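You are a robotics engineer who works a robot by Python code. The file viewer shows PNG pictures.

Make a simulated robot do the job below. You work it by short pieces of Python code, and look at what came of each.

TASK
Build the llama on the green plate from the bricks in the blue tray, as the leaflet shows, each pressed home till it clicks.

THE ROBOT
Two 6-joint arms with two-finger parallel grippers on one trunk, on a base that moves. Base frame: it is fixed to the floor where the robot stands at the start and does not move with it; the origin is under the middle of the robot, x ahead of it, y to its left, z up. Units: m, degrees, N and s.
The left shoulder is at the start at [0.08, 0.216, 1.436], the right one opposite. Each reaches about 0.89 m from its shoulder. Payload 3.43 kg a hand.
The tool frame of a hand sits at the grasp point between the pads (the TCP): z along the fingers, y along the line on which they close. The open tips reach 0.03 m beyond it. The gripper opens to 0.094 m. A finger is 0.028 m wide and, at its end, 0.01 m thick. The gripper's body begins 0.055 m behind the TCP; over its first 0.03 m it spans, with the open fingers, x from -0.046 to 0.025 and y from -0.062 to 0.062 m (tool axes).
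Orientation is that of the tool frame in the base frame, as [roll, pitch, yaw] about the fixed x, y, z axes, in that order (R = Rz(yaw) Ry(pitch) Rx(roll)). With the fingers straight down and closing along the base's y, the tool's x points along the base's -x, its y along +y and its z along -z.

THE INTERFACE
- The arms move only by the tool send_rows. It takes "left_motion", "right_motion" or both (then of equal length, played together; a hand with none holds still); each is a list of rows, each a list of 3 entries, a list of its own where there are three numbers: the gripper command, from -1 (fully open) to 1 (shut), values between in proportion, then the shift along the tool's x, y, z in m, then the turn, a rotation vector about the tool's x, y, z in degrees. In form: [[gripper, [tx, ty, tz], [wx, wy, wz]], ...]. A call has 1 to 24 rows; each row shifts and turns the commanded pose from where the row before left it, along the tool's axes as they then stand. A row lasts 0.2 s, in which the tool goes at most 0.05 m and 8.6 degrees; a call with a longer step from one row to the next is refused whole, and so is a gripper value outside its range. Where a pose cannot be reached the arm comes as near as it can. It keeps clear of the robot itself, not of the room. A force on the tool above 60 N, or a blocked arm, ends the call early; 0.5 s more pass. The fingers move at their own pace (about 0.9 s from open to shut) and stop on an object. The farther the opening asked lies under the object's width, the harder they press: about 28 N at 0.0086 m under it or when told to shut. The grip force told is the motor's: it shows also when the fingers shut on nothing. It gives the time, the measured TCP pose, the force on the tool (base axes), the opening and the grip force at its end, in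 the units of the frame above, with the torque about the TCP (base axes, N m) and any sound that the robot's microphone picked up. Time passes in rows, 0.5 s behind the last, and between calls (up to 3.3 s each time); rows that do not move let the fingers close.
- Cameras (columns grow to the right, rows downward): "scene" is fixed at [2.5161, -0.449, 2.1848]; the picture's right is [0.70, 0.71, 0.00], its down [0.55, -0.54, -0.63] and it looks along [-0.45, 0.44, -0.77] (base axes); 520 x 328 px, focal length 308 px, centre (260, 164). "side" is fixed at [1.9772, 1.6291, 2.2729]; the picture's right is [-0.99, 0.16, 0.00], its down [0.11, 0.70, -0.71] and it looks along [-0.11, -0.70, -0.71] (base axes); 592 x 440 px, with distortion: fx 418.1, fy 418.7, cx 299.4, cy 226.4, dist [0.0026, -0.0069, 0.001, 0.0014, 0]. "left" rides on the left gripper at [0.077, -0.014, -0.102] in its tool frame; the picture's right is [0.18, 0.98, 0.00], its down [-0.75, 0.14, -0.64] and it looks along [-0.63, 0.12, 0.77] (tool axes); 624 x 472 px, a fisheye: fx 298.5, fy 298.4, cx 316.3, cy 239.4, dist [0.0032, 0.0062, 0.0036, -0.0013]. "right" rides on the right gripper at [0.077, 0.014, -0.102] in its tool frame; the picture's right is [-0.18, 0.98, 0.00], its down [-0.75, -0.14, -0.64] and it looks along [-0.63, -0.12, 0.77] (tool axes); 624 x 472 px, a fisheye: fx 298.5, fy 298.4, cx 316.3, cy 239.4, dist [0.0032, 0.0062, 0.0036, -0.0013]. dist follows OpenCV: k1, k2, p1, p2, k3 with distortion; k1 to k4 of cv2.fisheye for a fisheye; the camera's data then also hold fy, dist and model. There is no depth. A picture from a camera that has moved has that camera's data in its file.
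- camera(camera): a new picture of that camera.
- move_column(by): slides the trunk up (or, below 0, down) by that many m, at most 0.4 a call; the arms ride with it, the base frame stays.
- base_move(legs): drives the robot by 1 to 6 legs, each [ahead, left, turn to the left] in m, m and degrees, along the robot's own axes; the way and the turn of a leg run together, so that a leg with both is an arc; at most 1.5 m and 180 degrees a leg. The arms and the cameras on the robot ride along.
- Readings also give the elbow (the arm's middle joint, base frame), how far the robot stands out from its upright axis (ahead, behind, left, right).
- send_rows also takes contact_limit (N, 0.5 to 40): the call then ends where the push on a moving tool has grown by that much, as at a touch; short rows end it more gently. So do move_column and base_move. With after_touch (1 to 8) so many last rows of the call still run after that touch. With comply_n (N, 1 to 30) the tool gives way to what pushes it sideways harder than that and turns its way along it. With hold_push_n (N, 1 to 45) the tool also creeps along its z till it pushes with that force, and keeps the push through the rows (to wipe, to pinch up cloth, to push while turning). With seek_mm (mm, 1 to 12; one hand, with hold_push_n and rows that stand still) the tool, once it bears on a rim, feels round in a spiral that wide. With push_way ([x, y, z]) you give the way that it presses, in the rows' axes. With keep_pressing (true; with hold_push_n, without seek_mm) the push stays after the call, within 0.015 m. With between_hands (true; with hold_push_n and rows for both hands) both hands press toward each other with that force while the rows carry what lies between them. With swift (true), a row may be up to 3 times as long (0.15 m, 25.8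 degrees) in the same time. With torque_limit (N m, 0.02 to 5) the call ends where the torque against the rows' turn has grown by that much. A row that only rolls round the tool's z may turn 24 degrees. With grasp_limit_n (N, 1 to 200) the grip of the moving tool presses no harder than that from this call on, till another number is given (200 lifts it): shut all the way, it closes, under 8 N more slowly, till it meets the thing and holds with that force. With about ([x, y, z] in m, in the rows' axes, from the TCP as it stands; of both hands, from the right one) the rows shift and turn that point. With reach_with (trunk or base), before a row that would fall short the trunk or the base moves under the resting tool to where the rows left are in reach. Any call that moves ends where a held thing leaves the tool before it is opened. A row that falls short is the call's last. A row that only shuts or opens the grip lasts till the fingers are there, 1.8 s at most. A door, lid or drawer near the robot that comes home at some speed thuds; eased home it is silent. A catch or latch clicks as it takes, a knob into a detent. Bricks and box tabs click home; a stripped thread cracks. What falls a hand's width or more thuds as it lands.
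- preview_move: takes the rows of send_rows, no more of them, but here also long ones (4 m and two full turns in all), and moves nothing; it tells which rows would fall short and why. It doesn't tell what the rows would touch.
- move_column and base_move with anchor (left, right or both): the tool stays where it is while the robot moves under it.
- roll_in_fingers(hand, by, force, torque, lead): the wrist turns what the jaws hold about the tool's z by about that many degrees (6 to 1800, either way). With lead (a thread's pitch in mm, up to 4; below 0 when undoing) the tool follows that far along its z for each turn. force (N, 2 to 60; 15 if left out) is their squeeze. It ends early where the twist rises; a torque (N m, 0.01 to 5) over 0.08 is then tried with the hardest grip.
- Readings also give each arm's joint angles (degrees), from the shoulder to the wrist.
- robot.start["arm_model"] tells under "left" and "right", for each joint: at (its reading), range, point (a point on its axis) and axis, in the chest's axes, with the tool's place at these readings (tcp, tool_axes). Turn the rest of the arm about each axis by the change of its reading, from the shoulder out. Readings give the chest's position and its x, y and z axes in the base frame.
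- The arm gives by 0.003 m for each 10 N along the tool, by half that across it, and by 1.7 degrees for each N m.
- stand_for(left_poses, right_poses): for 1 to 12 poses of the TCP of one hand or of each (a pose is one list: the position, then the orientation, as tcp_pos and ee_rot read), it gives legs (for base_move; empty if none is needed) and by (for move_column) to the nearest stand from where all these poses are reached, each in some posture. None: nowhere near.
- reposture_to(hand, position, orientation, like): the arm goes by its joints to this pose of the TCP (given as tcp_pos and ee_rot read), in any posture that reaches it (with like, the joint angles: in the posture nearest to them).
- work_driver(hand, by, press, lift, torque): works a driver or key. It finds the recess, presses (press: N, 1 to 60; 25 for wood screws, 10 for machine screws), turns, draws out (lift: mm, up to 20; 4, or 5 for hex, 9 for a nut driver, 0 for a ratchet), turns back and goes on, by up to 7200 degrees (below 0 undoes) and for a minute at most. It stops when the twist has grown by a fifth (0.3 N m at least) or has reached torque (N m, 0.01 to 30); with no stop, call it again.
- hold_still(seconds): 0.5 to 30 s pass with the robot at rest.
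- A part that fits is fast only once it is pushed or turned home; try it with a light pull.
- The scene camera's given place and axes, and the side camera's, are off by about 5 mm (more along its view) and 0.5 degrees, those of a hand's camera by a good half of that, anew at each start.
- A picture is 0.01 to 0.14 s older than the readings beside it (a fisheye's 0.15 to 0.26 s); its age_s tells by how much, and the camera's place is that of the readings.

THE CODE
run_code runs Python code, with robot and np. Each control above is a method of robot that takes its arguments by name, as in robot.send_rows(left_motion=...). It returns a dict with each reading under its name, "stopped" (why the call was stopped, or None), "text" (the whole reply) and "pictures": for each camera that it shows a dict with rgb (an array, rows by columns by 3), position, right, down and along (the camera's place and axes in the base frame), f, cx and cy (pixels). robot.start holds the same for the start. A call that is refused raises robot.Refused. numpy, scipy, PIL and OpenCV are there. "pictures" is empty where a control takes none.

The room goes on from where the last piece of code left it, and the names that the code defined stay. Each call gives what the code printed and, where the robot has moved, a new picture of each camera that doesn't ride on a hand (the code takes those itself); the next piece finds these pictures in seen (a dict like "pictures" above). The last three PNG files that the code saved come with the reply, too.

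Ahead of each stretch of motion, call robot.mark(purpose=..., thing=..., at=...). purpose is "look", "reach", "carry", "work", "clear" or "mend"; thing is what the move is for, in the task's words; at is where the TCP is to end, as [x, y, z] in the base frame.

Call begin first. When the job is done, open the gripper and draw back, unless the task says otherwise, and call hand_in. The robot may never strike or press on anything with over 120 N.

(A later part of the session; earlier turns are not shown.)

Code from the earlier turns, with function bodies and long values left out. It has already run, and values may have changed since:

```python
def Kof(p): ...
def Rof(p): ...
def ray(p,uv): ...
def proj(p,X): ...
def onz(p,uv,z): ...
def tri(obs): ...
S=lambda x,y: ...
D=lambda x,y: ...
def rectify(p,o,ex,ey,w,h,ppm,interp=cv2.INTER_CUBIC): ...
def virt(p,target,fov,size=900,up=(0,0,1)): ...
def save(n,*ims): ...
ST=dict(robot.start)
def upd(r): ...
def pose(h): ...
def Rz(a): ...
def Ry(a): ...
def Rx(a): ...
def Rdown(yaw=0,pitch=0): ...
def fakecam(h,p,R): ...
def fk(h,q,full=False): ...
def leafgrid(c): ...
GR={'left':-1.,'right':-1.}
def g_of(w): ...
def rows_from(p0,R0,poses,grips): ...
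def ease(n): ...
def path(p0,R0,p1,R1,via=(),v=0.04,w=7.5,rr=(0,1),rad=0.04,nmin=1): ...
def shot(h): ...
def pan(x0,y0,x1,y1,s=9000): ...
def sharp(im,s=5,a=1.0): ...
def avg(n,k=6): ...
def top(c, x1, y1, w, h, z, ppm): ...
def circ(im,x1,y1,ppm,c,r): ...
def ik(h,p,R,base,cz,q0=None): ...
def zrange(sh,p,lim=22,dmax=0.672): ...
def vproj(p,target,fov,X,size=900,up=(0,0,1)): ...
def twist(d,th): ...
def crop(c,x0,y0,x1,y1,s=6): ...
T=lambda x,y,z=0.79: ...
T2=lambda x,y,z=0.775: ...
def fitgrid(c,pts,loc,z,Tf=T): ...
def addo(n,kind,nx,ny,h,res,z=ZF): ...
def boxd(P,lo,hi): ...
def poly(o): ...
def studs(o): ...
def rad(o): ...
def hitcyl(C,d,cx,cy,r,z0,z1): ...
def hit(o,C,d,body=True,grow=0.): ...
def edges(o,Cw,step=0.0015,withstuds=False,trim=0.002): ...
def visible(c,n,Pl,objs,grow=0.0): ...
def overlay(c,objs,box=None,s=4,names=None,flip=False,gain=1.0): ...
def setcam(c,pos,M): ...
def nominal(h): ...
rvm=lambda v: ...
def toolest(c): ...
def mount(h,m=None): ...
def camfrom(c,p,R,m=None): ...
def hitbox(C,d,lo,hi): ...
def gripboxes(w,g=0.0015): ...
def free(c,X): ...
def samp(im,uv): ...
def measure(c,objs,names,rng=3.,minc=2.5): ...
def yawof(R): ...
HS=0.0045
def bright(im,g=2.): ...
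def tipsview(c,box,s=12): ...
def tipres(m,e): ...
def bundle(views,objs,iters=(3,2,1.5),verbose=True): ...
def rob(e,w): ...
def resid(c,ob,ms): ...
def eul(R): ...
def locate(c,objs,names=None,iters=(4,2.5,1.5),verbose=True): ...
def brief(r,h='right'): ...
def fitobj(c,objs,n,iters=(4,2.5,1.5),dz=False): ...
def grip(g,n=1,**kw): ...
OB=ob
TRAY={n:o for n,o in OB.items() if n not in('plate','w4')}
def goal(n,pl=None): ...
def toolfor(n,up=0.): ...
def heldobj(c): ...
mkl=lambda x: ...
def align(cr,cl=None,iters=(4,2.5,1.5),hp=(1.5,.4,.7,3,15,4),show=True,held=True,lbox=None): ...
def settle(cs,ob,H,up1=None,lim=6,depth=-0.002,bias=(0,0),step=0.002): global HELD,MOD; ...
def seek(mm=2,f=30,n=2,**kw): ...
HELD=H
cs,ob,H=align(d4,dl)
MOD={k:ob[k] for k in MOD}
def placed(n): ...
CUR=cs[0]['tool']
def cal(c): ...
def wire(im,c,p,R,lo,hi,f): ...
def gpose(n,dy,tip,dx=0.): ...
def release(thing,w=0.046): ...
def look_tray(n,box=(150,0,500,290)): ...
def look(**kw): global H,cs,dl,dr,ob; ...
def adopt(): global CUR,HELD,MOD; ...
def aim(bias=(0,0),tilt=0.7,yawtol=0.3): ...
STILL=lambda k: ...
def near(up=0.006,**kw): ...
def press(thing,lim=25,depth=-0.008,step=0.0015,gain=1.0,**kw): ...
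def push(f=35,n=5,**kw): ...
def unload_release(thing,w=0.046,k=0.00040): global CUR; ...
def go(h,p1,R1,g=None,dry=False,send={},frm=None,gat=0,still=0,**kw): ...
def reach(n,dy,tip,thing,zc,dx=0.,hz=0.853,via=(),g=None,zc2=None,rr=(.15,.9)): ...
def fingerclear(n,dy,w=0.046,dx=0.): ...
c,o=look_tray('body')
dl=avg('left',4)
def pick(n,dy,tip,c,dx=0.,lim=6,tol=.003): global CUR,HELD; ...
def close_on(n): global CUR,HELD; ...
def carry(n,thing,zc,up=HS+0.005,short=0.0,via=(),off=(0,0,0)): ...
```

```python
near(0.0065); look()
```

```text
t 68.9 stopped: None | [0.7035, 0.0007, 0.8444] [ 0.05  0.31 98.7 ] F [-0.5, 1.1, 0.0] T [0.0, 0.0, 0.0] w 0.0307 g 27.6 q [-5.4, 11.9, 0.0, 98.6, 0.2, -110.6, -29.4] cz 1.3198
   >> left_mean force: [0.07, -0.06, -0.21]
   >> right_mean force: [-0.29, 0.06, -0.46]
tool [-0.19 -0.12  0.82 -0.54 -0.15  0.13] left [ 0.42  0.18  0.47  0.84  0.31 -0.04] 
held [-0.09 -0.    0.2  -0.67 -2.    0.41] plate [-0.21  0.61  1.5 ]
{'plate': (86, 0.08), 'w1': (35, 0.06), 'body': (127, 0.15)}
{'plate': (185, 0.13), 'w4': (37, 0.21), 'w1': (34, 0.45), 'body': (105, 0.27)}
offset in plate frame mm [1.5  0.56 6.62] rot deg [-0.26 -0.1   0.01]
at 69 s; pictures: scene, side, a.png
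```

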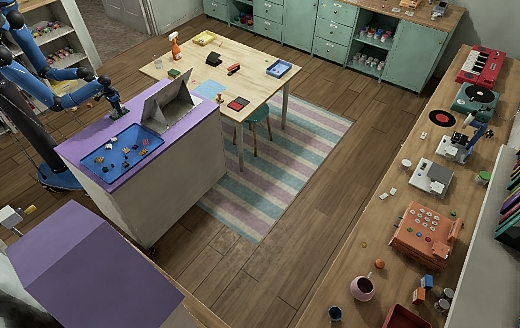

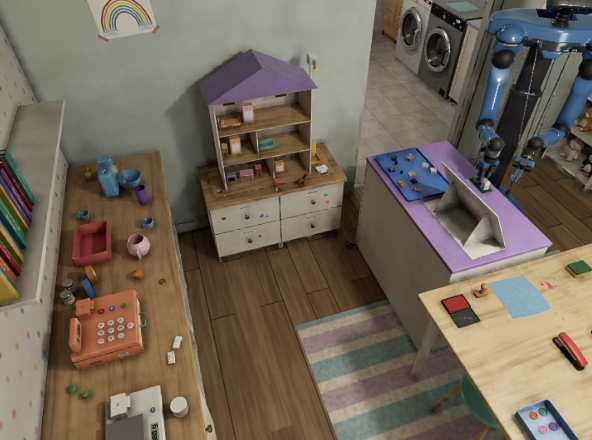

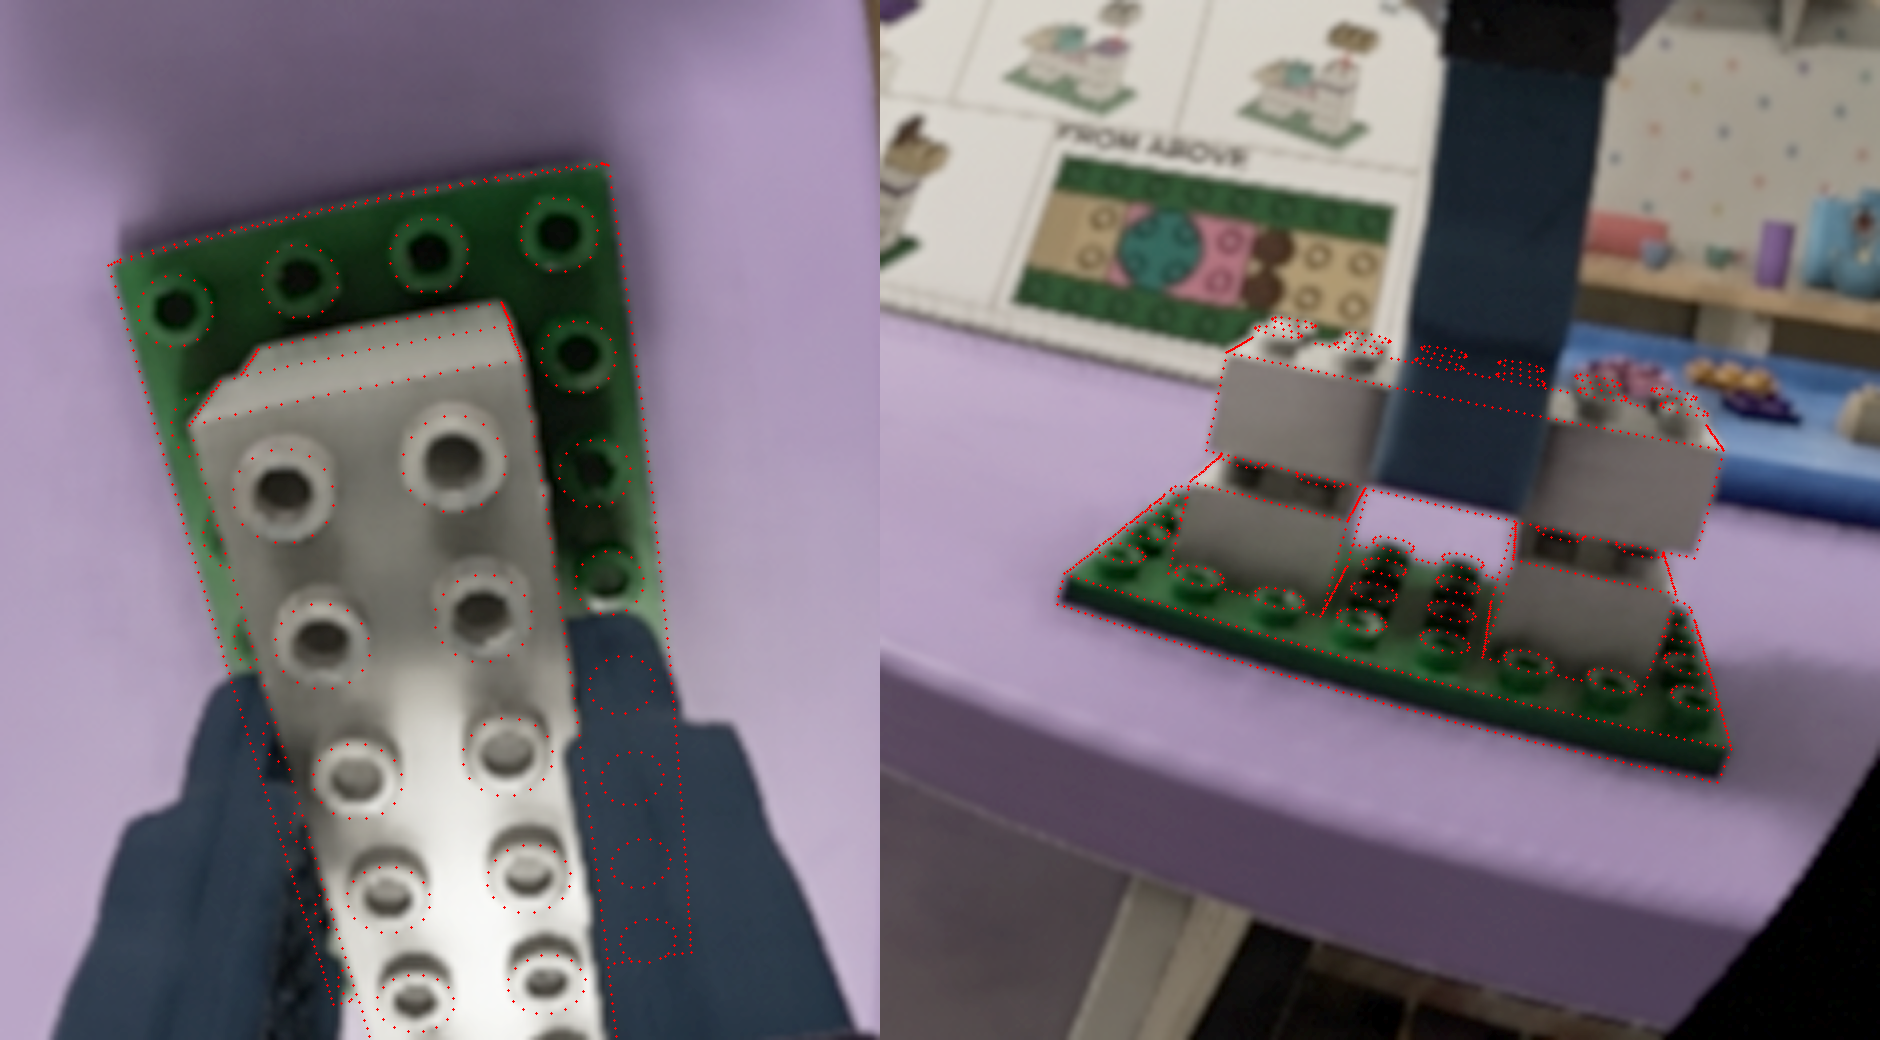

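```python
near(0.005); look()
```

```text
t 69.7 stopped: None | [0.7025, 0.0012, 0.8441] [ 0.05  0.31 98.7 ] F [-0.3, 0.3, -0.4] T [0.02, 0.01, -0.03] w 0.0307 g 28.1 q [-5.5, 11.9, 0.0, 98.3, 0.2, -110.3, -29.3] cz 1.3198
   >> left_mean force: [-0.12, 0.14, 0.21]
   >> right_mean force: [-0.1, -0.07, -0.06]
tool [-0.31  0.1   0.25 -0.44 -0.32  0.18] left [ 0.6  -0.18  0.61  0.9   0.11 -0.27] 
held [-0.02 -0.01  0.03  0.08  0.09 -0.03] plate [ 0.25 -0.24 -0.46]
{'plate': (86, 0.09), 'w1': (41, 0.09), 'body': (127, 0.14)}
{'plate': (181, 0.12), 'w4': (34, 0.25), 'w1': (28, 0.18), 'body': (103, 0.26)}
offset in plate frame mm [0.44 0.14 4.84] rot deg [-0.31 -0.13  0.02]
at 70 s; pictures: scene, side, a.png
```

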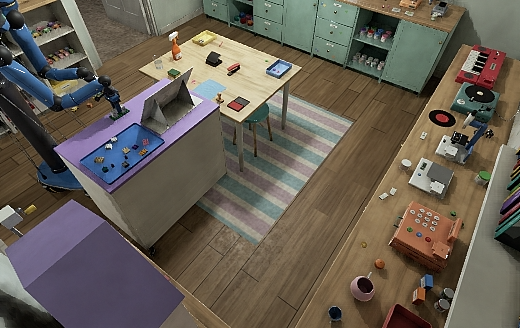

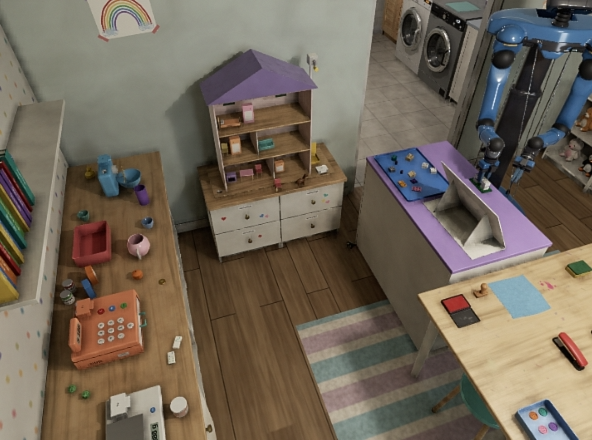

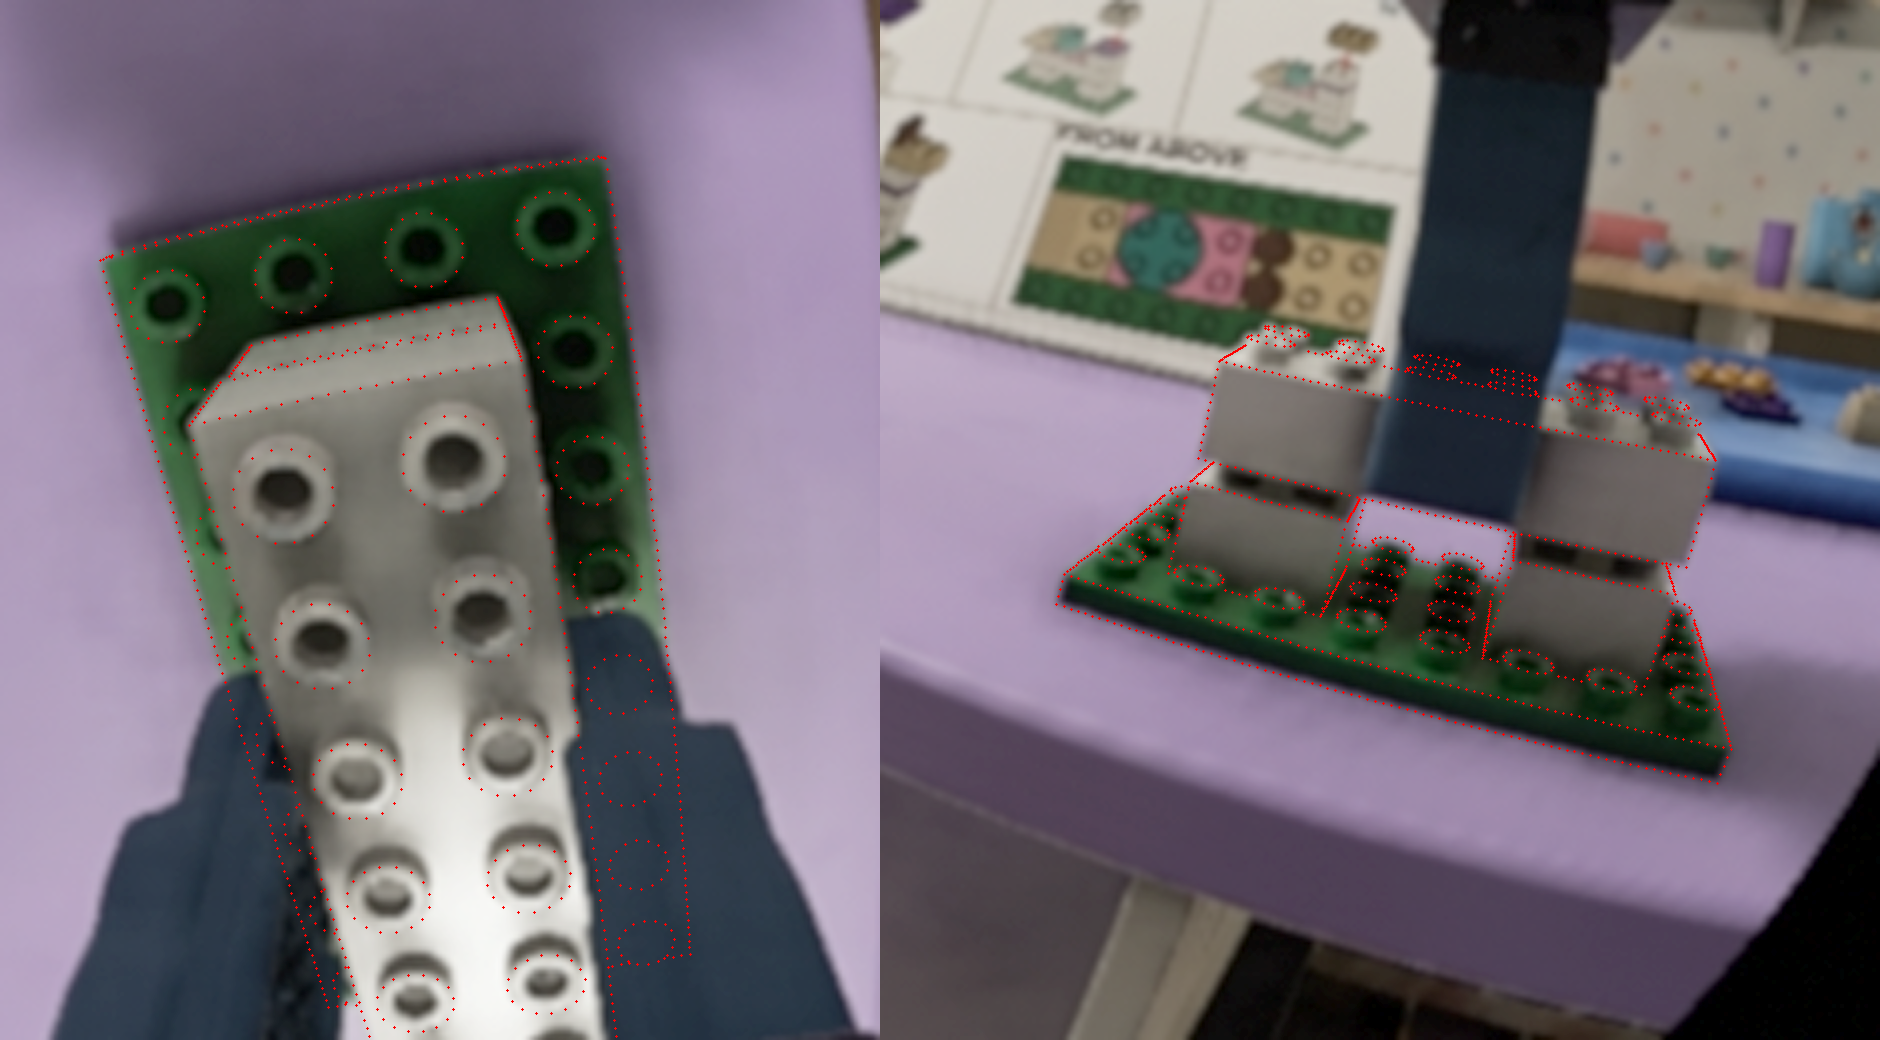

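```python
def enter(thing,depth=0.0,step=0.0016,gain=1.0,still=1,**kw):
    pe,Re=aim(**kw); p,R=CUR; h0=p[2]-pe[2]; pe[:2]=p[:2]+gain*(pe-p)[:2]
    robot.mark(purpose='work',thing=thing,at=pe.tolist())
    hs=list(np.linspace(h0,depth,int(np.ceil((h0-depth)/step))+1))
    rows=rows_from(p,R,[(pe+[0,0,h],Re) for h in hs],[GR['right']]*len(hs))+STILL(still)
    r=upd(robot.send_rows(right_motion=rows)); brief(r); return r
def offs():
    n=H['n']; q,Q=goal(n,ob['plate']); return Q.T@(ob[n]['p']-q)*1000
r=enter('white 2x6 brick (body)'); look()
if np.hypot(*offs()[:2])<0.7:
    adopt(); r=push(42,7); look()
```

```text
t 71.0 stopped: None | [0.7023, 0.0018, 0.8406] [ 0.15  0.33 98.7 ] F [-1.3, 0.6, 7.5] T [-0.08, 0.01, 0.02] w 0.0307 g 28.1 q [-5.4, 11.9, 0.0, 97.9, 0.2, -109.8, -29.4] cz 1.3202
tool [-0.32  0.14  0.89 -0.53 -0.2   0.17] left [ 0.66 -0.19 -0.37  1.34  0.53 -0.27] 
held [ 0.01  0.02 -0.02 -0.44  0.49  0.21] plate [-0.16 -0.89  1.88]
{'plate': (86, 0.08), 'w1': (38, 0.08), 'body': (127, 0.16)}
{'plate': (179, 0.15), 'w4': (29, 0.1), 'w1': (28, 0.28), 'body': (107, 0.29)}
offset in plate frame mm [-0.02  0.15  3.09] rot deg [-0.26 -0.04 -0.05]
t 72.8 stopped: None | [0.7013, 0.0015, 0.828] [ 0.59  0.09 98.7 ] F [-3.9, -4.1, 38.7] T [-0.1, 0.11, 0.02] w 0.0308 g 28.0 q [-5.3, 11.6, 0.0, 95.7, 0.3, -107.0, -29.5] cz 1.3203
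   >> left_mean force: [0.02, -0.02, 0.12]
   >> right_mean force: [-2.45, -2.36, 27.99]
   >> heard: click
tool [-0.24 -0.31  2.23 -0.19 -0.21  0.12] left [ 0.57  0.7   0.64 -0.19 -0.39  0.34] 
held [-0.3   0.19 -0.41  0.11 36.23  1.09] plate [-0.76 -0.67 -0.75]
{'plate': (80, 0.1), 'w1': (42, 0.16), 'body': (81, 0.2)}
{'plate': (154, 0.13), 'w4': (16, 1.01), 'w1': (9, 1.3), 'body': (25, 0.43)}
offset in plate frame mm [-1.04 -0.06 -8.33] rot deg [ 0.05 -1.66 -0.08]
at 73 s; pictures: scene, side, a.png
```

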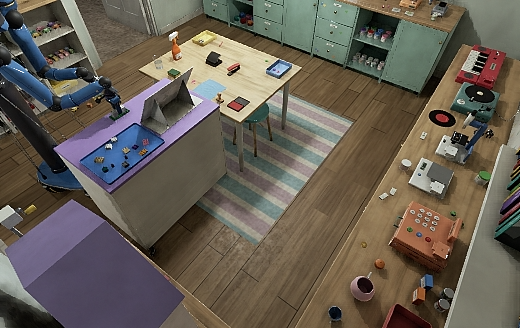

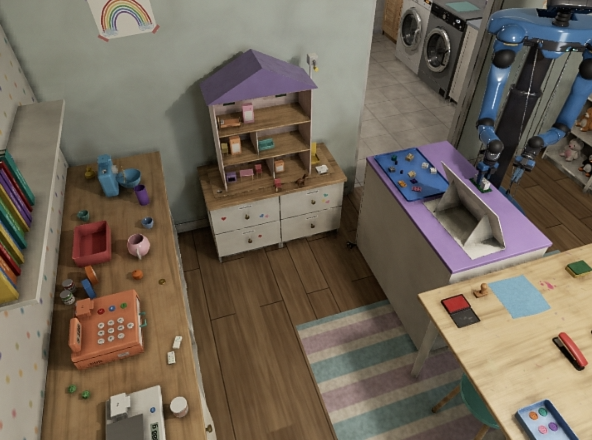

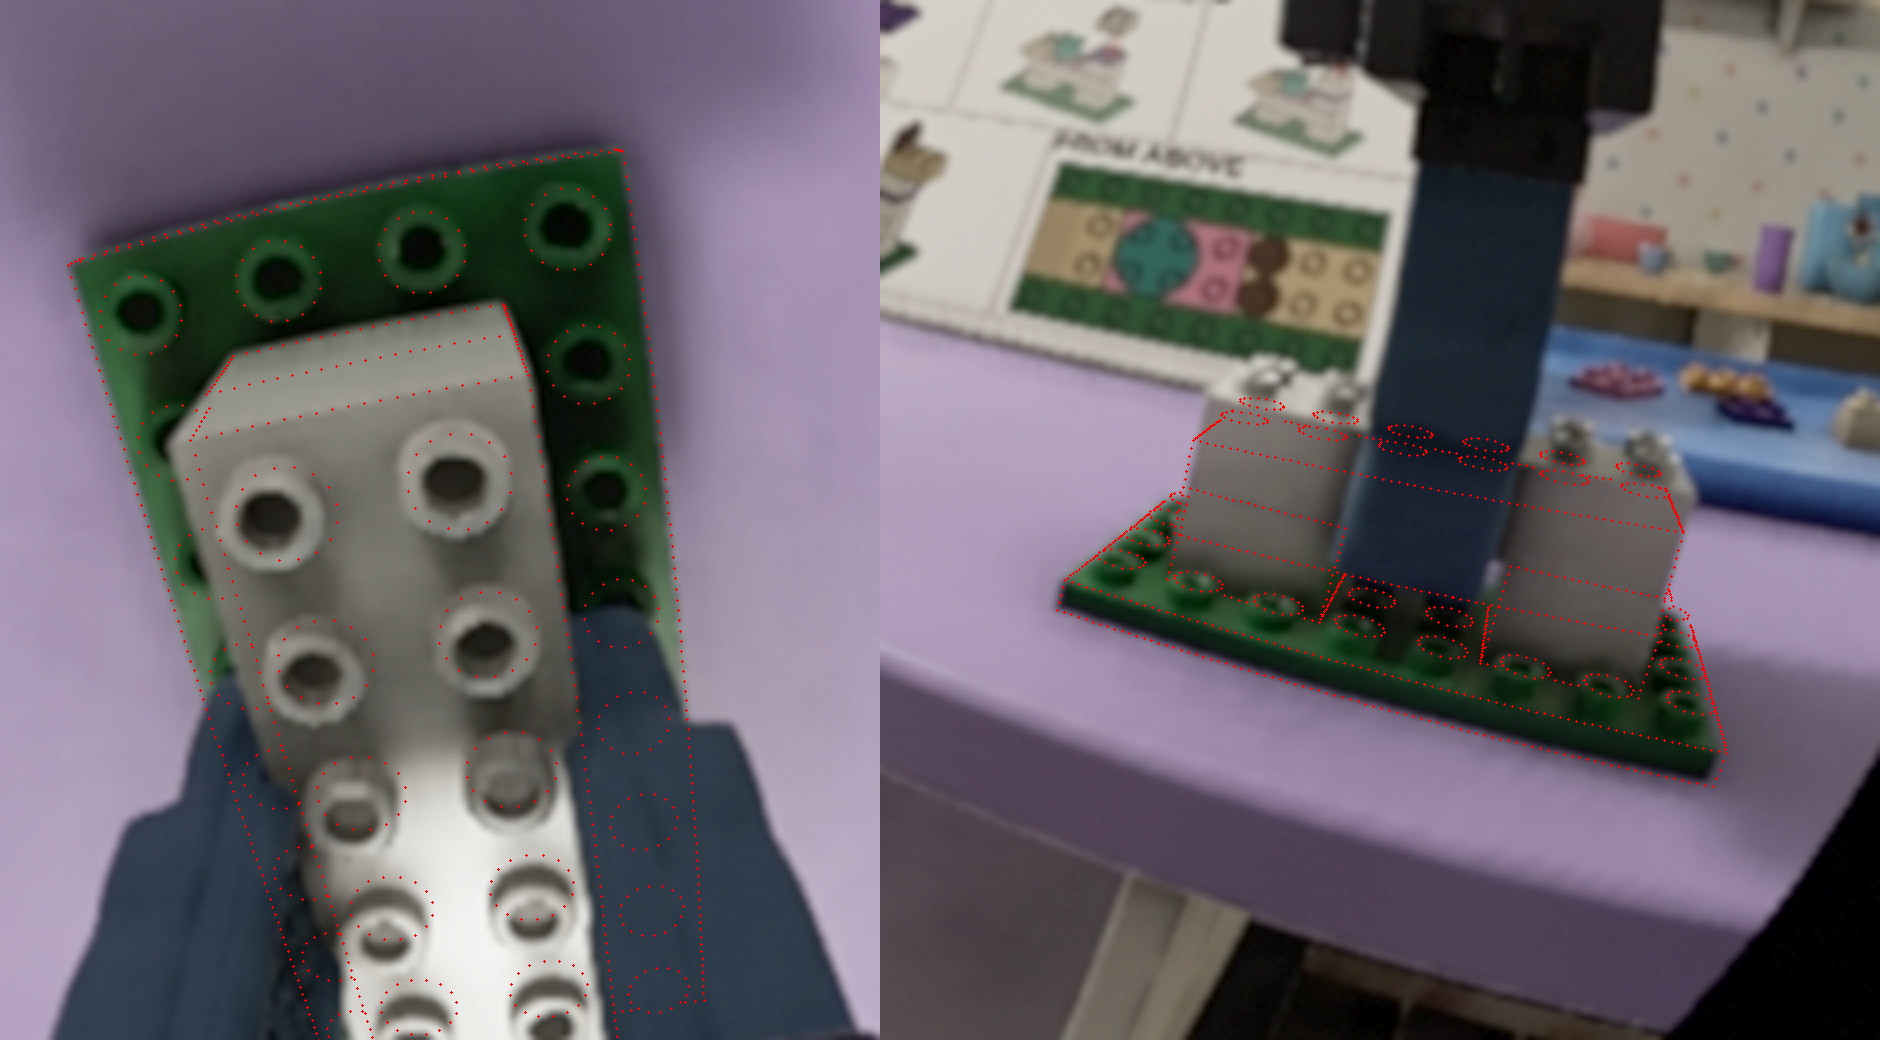

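```python
MOD={k:ob[k] for k in MOD}; placed('body')
unload_release('white 2x6 brick (body)')
reach('pink',180,0.001,'pink 2x3 plate',0.869,hz=0.925,via=[[0.78,-0.025,0.872],[0.88,-0.048,0.895]],zc2=0.925) if False else None
pg,Rg=gpose('pink',180,0.001); p,R=CUR
robot.mark(purpose='reach',thing='pink 2x3 plate',at=pg.tolist())
r=go('right',np.r_[pg[:2],0.925],Rg,frm=CUR,via=[np.r_[p[:2],0.870],[0.77,-0.02,0.874],[0.89,-0.05,0.90],[1.0,-0.045,0.922]],rr=(.2,1),rad=.012,v=0.035)
r=upd(robot.move_column(by=-0.085,anchor='left')); brief(r); brief(r,'left')
c,o=look_tray('pink'); dl=avg('left',4); cl=locate(dl,MOD)
save('b.png',bright(crop(dl,20,0,270,200,4),1.3)[::-1,::-1],overlay(cl,MOD,(20,0,270,200),4,flip=True,gain=1.3))
```

```text
t 73.7 stopped: None | [0.7036, 0.0004, 0.8299] [ 0.58  0.19 98.8 ] F [-0.2, 1.9, 5.3] T [0.22, -0.03, 0.06] w 0.0308 g 27.6 q [-5.2, 11.2, 0.0, 96.7, 0.3, -107.4, -29.6] cz 1.32
t 74.6 stopped: None | [0.7035, 0.0006, 0.8298] [-0.11  0.08 98.3 ] F [-0.1, 0.0, -0.6] T [0.01, -0.03, 0.02] w 0.0459 g 0.1 q [-5.3, 11.4, 0.0, 96.5, 0.0, -108.0, -29.2] cz 1.3202
t 77.9 stopped: None | [1.0655, -0.015, 0.925] [  0.08   0.18 157.1 ] F [0.2, 0.0, 0.5] T [0.0, -0.06, 0.0] w 0.0459 g 0.1 q [27.4, 54.9, 0.0, 39.7, 0.3, -94.7, -120.7] cz 1.3202
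t 79.9 stopped: None | [1.0653, -0.0148, 0.8396] [  0.13   0.05 157.  ] F [-0.1, 0.7, -0.3] T [0.01, 0.02, -0.01] w 0.0459 g 0.1 q [27.4, 54.8, 0.0, 39.7, 0.2, -94.6, -120.6] cz 1.2358
t 79.9 stopped: None | [0.5562, 0.0621, 0.8668] [ 32.61 -36.84  41.3 ] F [0.4, 0.0, 0.8] T [0.03, 0.02, 0.01] w 0.0054 g 0.0 q [-33.0, -2.1, 0.0, 122.3, -8.4, -71.6, 9.5] cz 1.2358
locate [ 1.065  -0.0145  0.8388] [  0.18   0.13 156.9 ] corr [-0.88  0.32 -1.3   0.42  0.42 -1.88] n 283 med 0.185
fit pink [ 1.0666 -0.0157  0.7835] -23.16 moved [ 0.39  0.   -0.1  -0.  ] n 106 med 0.156
in tool mm [ 2.1  0.5 55.4]
locate [0.5541 0.0623 0.866 ] [ 32.54 -36.87  41.13] corr [-1.92 -0.06  0.06  0.34  0.63 -0.28] n 346 med 0.197
at 80 s; pictures: scene, side, a.png, b.png
```

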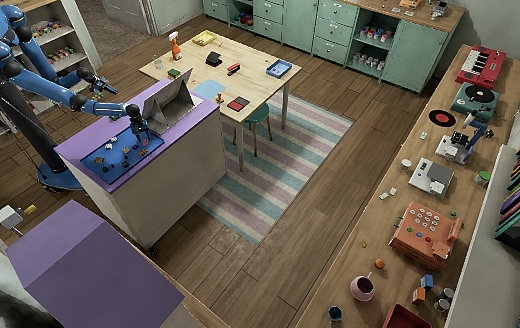

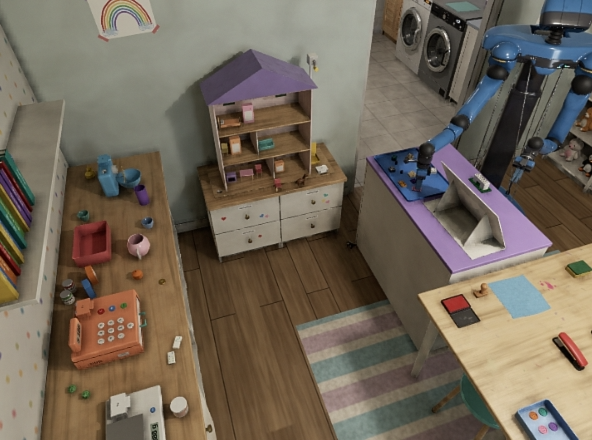

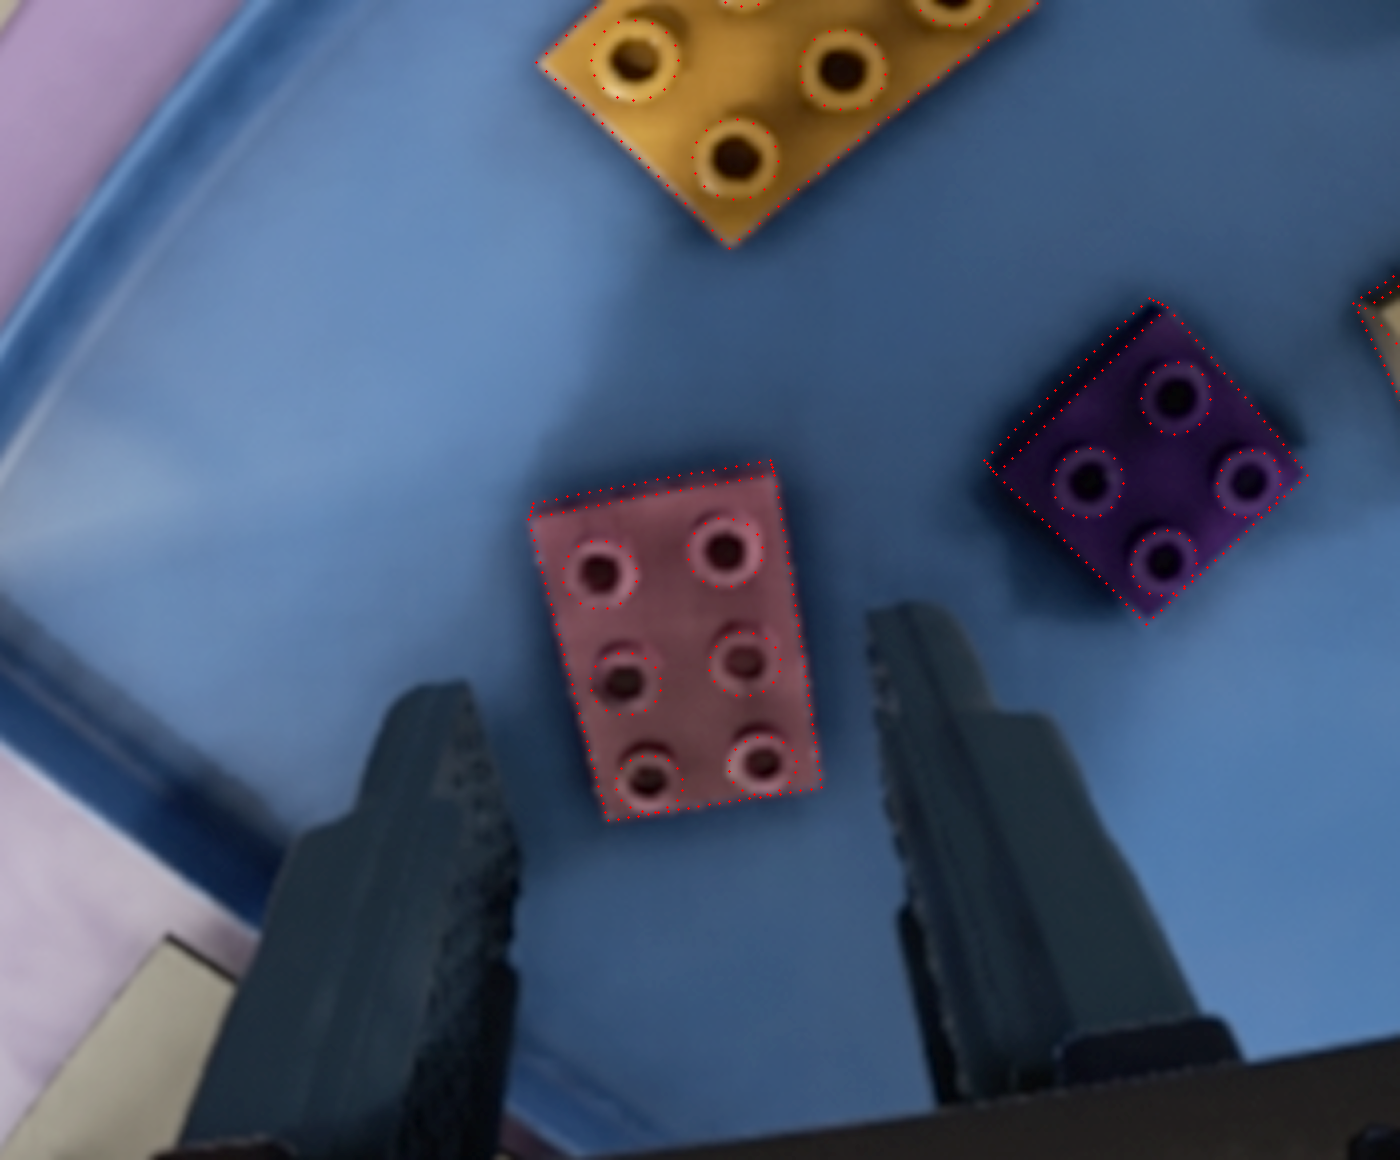

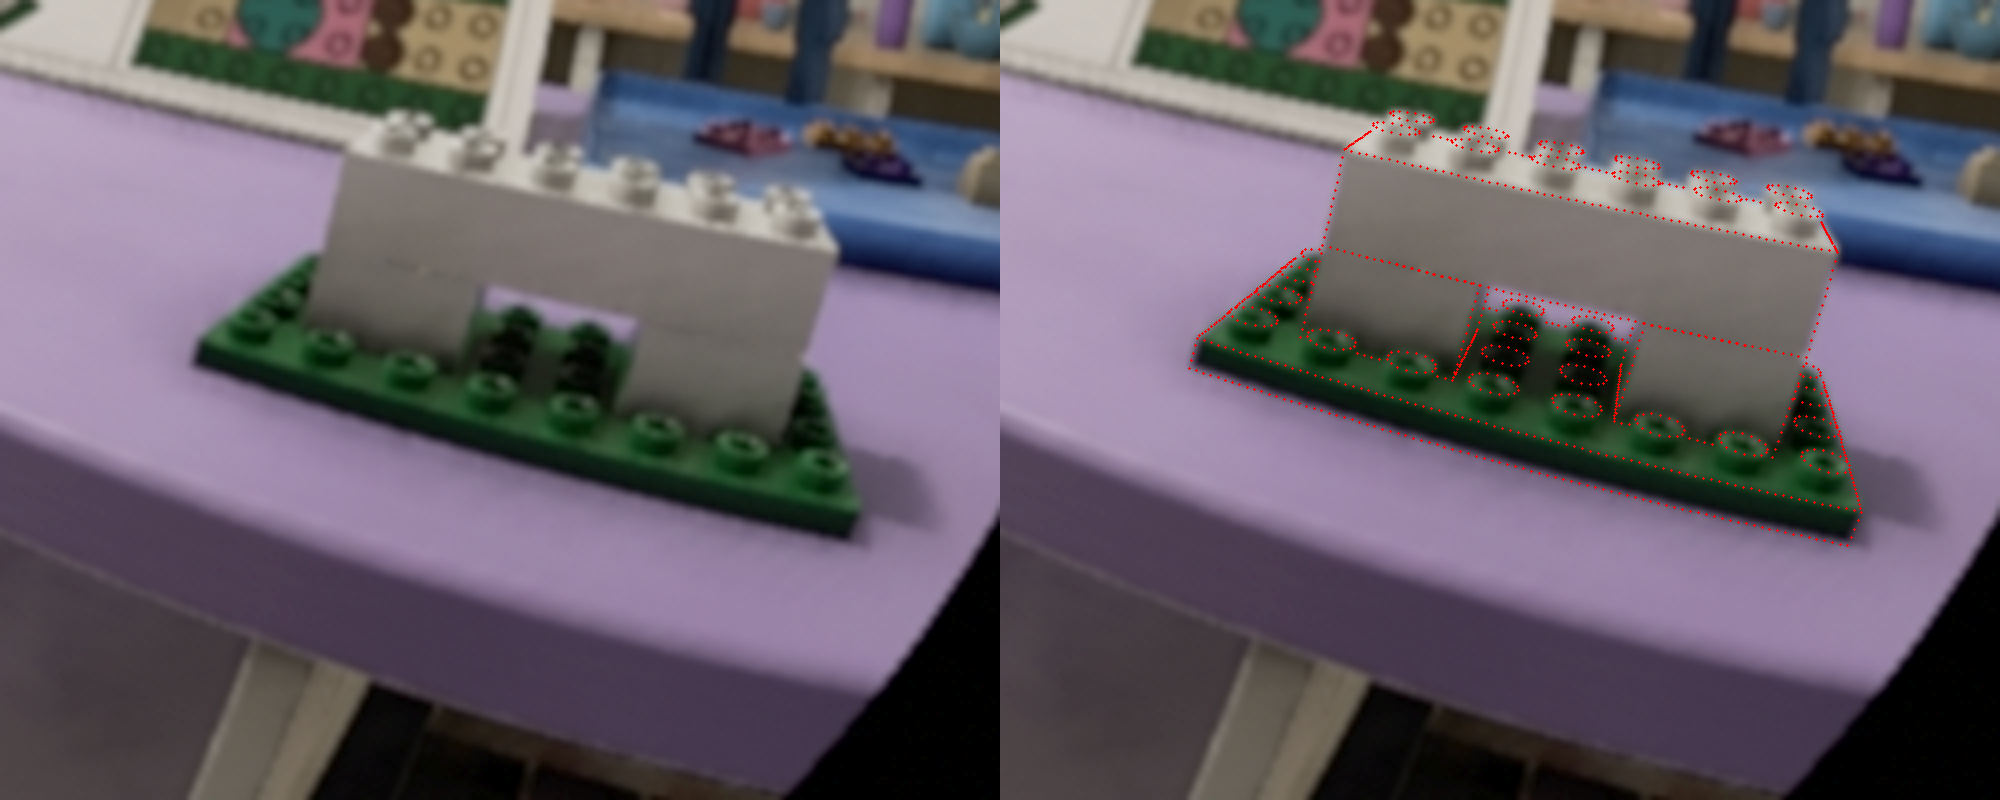

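```python
b=pick('pink',180,0.0015,c,lim=4)
save('b.png',crop(b,220,100,440,280,4))
```

```text
t 81.3 stopped: None | [1.0669, -0.0151, 0.8179] [ -0.17  -0.15 157.  ] F [0.8, 0.0, -0.3] T [-0.04, 0.0, 0.02] w 0.0459 g 0.1 q [27.3, 55.7, 0.0, 33.9, -0.3, -89.6, -120.5] cz 1.2358
locate [ 1.0659 -0.0155  0.8175] [ -0.14  -0.13 156.87] corr [-1.29 -0.4   0.02  0.4   0.12 -2.16] n 221 med 0.201
fit pink [ 1.0666 -0.0156  0.7835] -23.28 moved [ 0.05  0.06 -0.12 -0.  ] n 99 med 0.26
in tool mm [ 0.6 -0.3 34. ]
t 82.4 stopped: None | [1.067, -0.0159, 0.817] [ -0.17  -0.15 157.  ] F [0.0, -0.2, 0.4] T [-0.03, 0.01, -0.01] w 0.0308 g 28.3 q [27.4, 55.6, 0.0, 34.1, -0.3, -89.7, -120.6] cz 1.2358
   >> left_mean force: [0.03, -0.3, 0.02]
   >> right_mean force: [-0.15, -0.11, 0.04]
locate [ 1.0664 -0.0157  0.8169] [ -0.12  -0.15 156.88] corr [-0.68 -0.21 -0.7   0.53 -0.11 -2.87] n 219 med 0.195
held [0.0001 0.     0.0334]
at 82 s; pictures: scene, side, a.png, b.png
```

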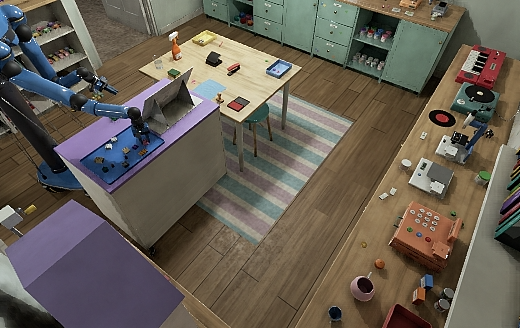

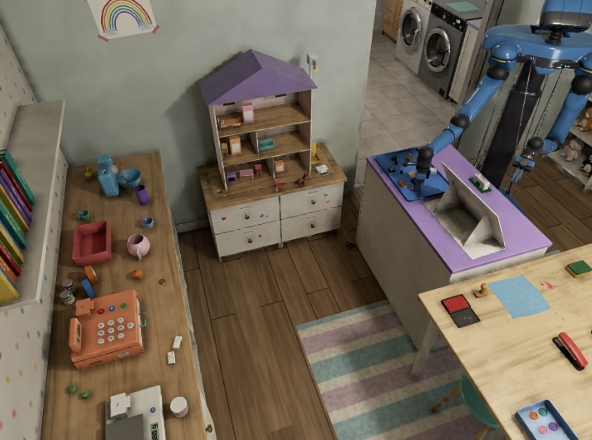

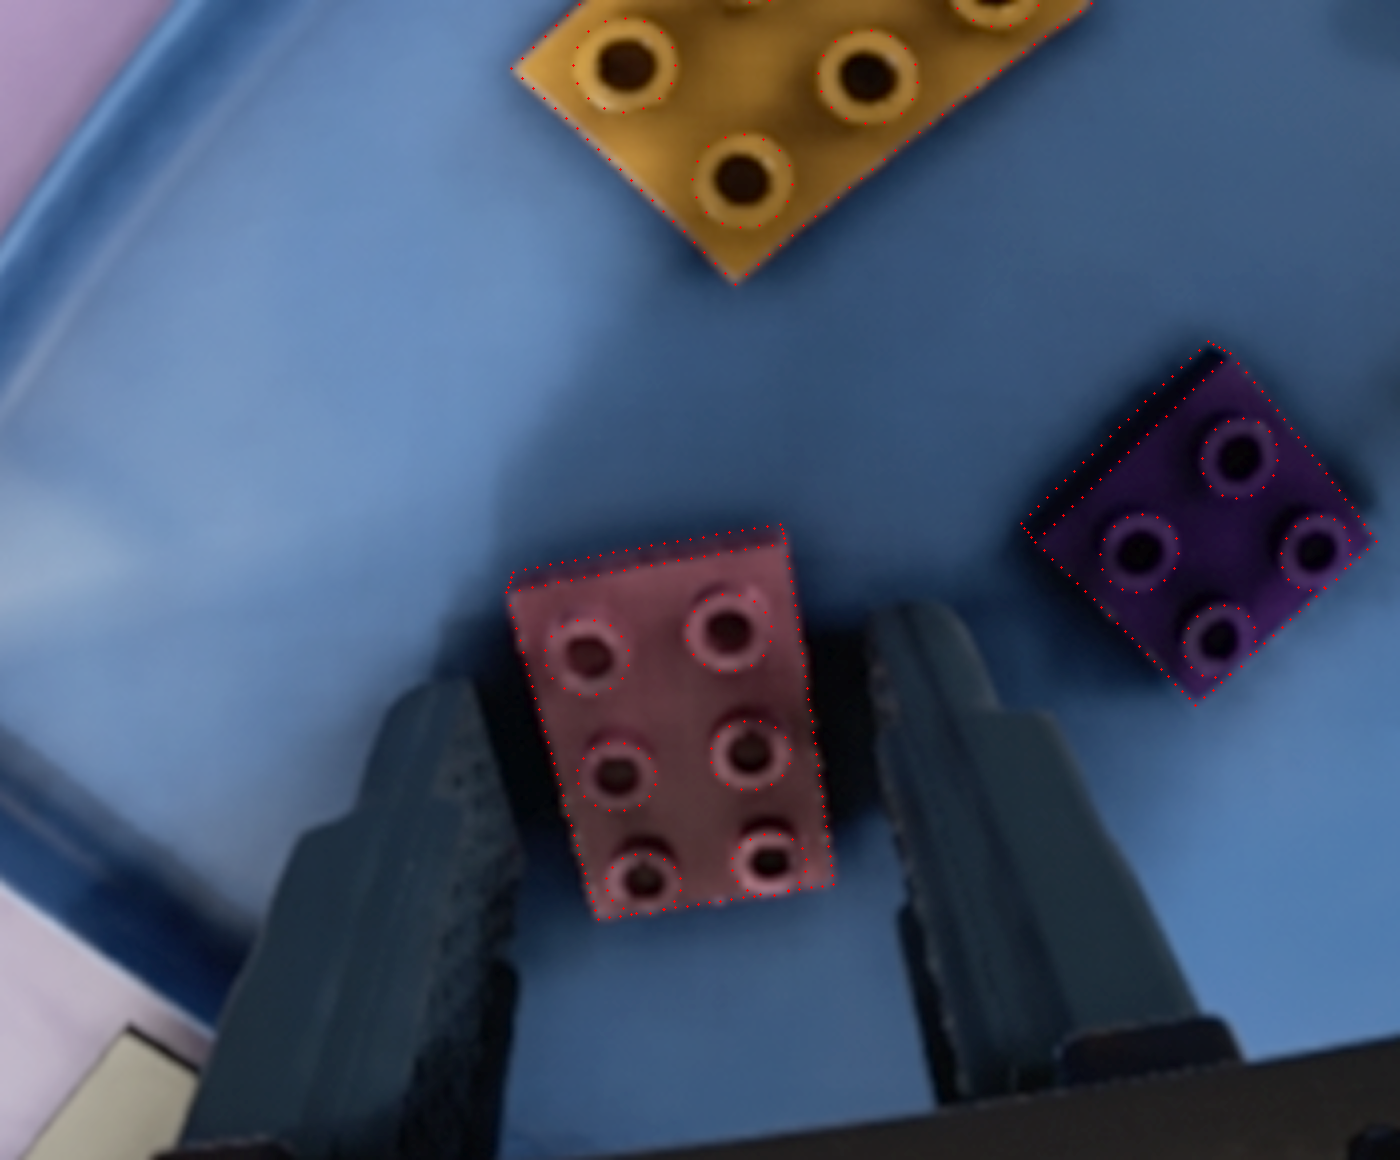

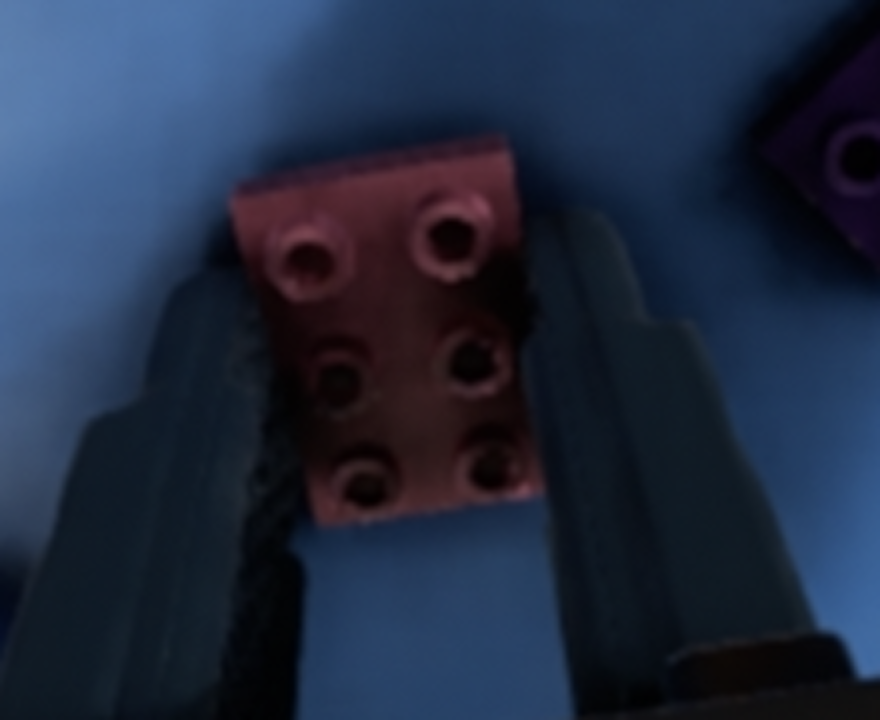

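```python
def column(by):
    global CUR
    r=upd(robot.move_column(by=by,anchor='left')); brief(r); CUR=(CUR[0]+[0,0,by],CUR[1]); return r
robot.mark(purpose='carry',thing='pink 2x3 plate',at=toolfor('pink')[0].tolist())
r=column(0.11)
assert not r['stopped'] and r['right_width']>0.028
carry('pink','pink 2x3 plate',0.885,via=[[0.99,-0.045,0.92],[0.87,-0.045,0.90]])
look(hp=(1.5,.4,.7,10,15,4))
```

```text
t 84.6 stopped: None | [1.0671, -0.0161, 0.9267] [ -0.26  -0.11 157.  ] F [-0.5, 1.2, 0.0] T [0.0, 0.01, 0.01] w 0.0308 g 28.5 q [27.4, 55.6, 0.0, 34.1, -0.3, -89.7, -120.6] cz 1.3451
t 87.5 stopped: None | [0.6985, 0.0075, 0.8699] [ 0.17  0.23 99.  ] F [0.2, 0.4, -0.3] T [0.01, -0.03, -0.01] w 0.0308 g 28.0 q [-6.3, 12.6, 0.0, 97.6, 0.1, -110.2, -28.8] cz 1.3451
   >> left_mean force: [-0.01, 0.02, 0.18]
   >> right_mean force: [-0.22, 0.36, -0.43]
tool [-0.43 -0.07  0.59  0.05 -1.99  0.16] left [ 0.6   0.16  0.22  1.24 -0.32 -0.03] 
held [ -0.34  -0.23  -0.51   3.34 -10.64  -0.12] plate [ 2.42 -0.07 -5.11]
{'plate': (141, 0.13), 'w1': (35, 0.09), 'body': (108, 0.22), 'pink': (69, 0.21)}
{'plate': (182, 0.12), 'w4': (20, 0.47), 'w1': (10, 0.23), 'body': (137, 0.29), 'pink': (34, 0.26)}
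offset in plate frame mm [-1.23 -4.29 11.85] rot deg [0.15 0.71 0.73]
at 88 s; pictures: scene, side, a.png
```

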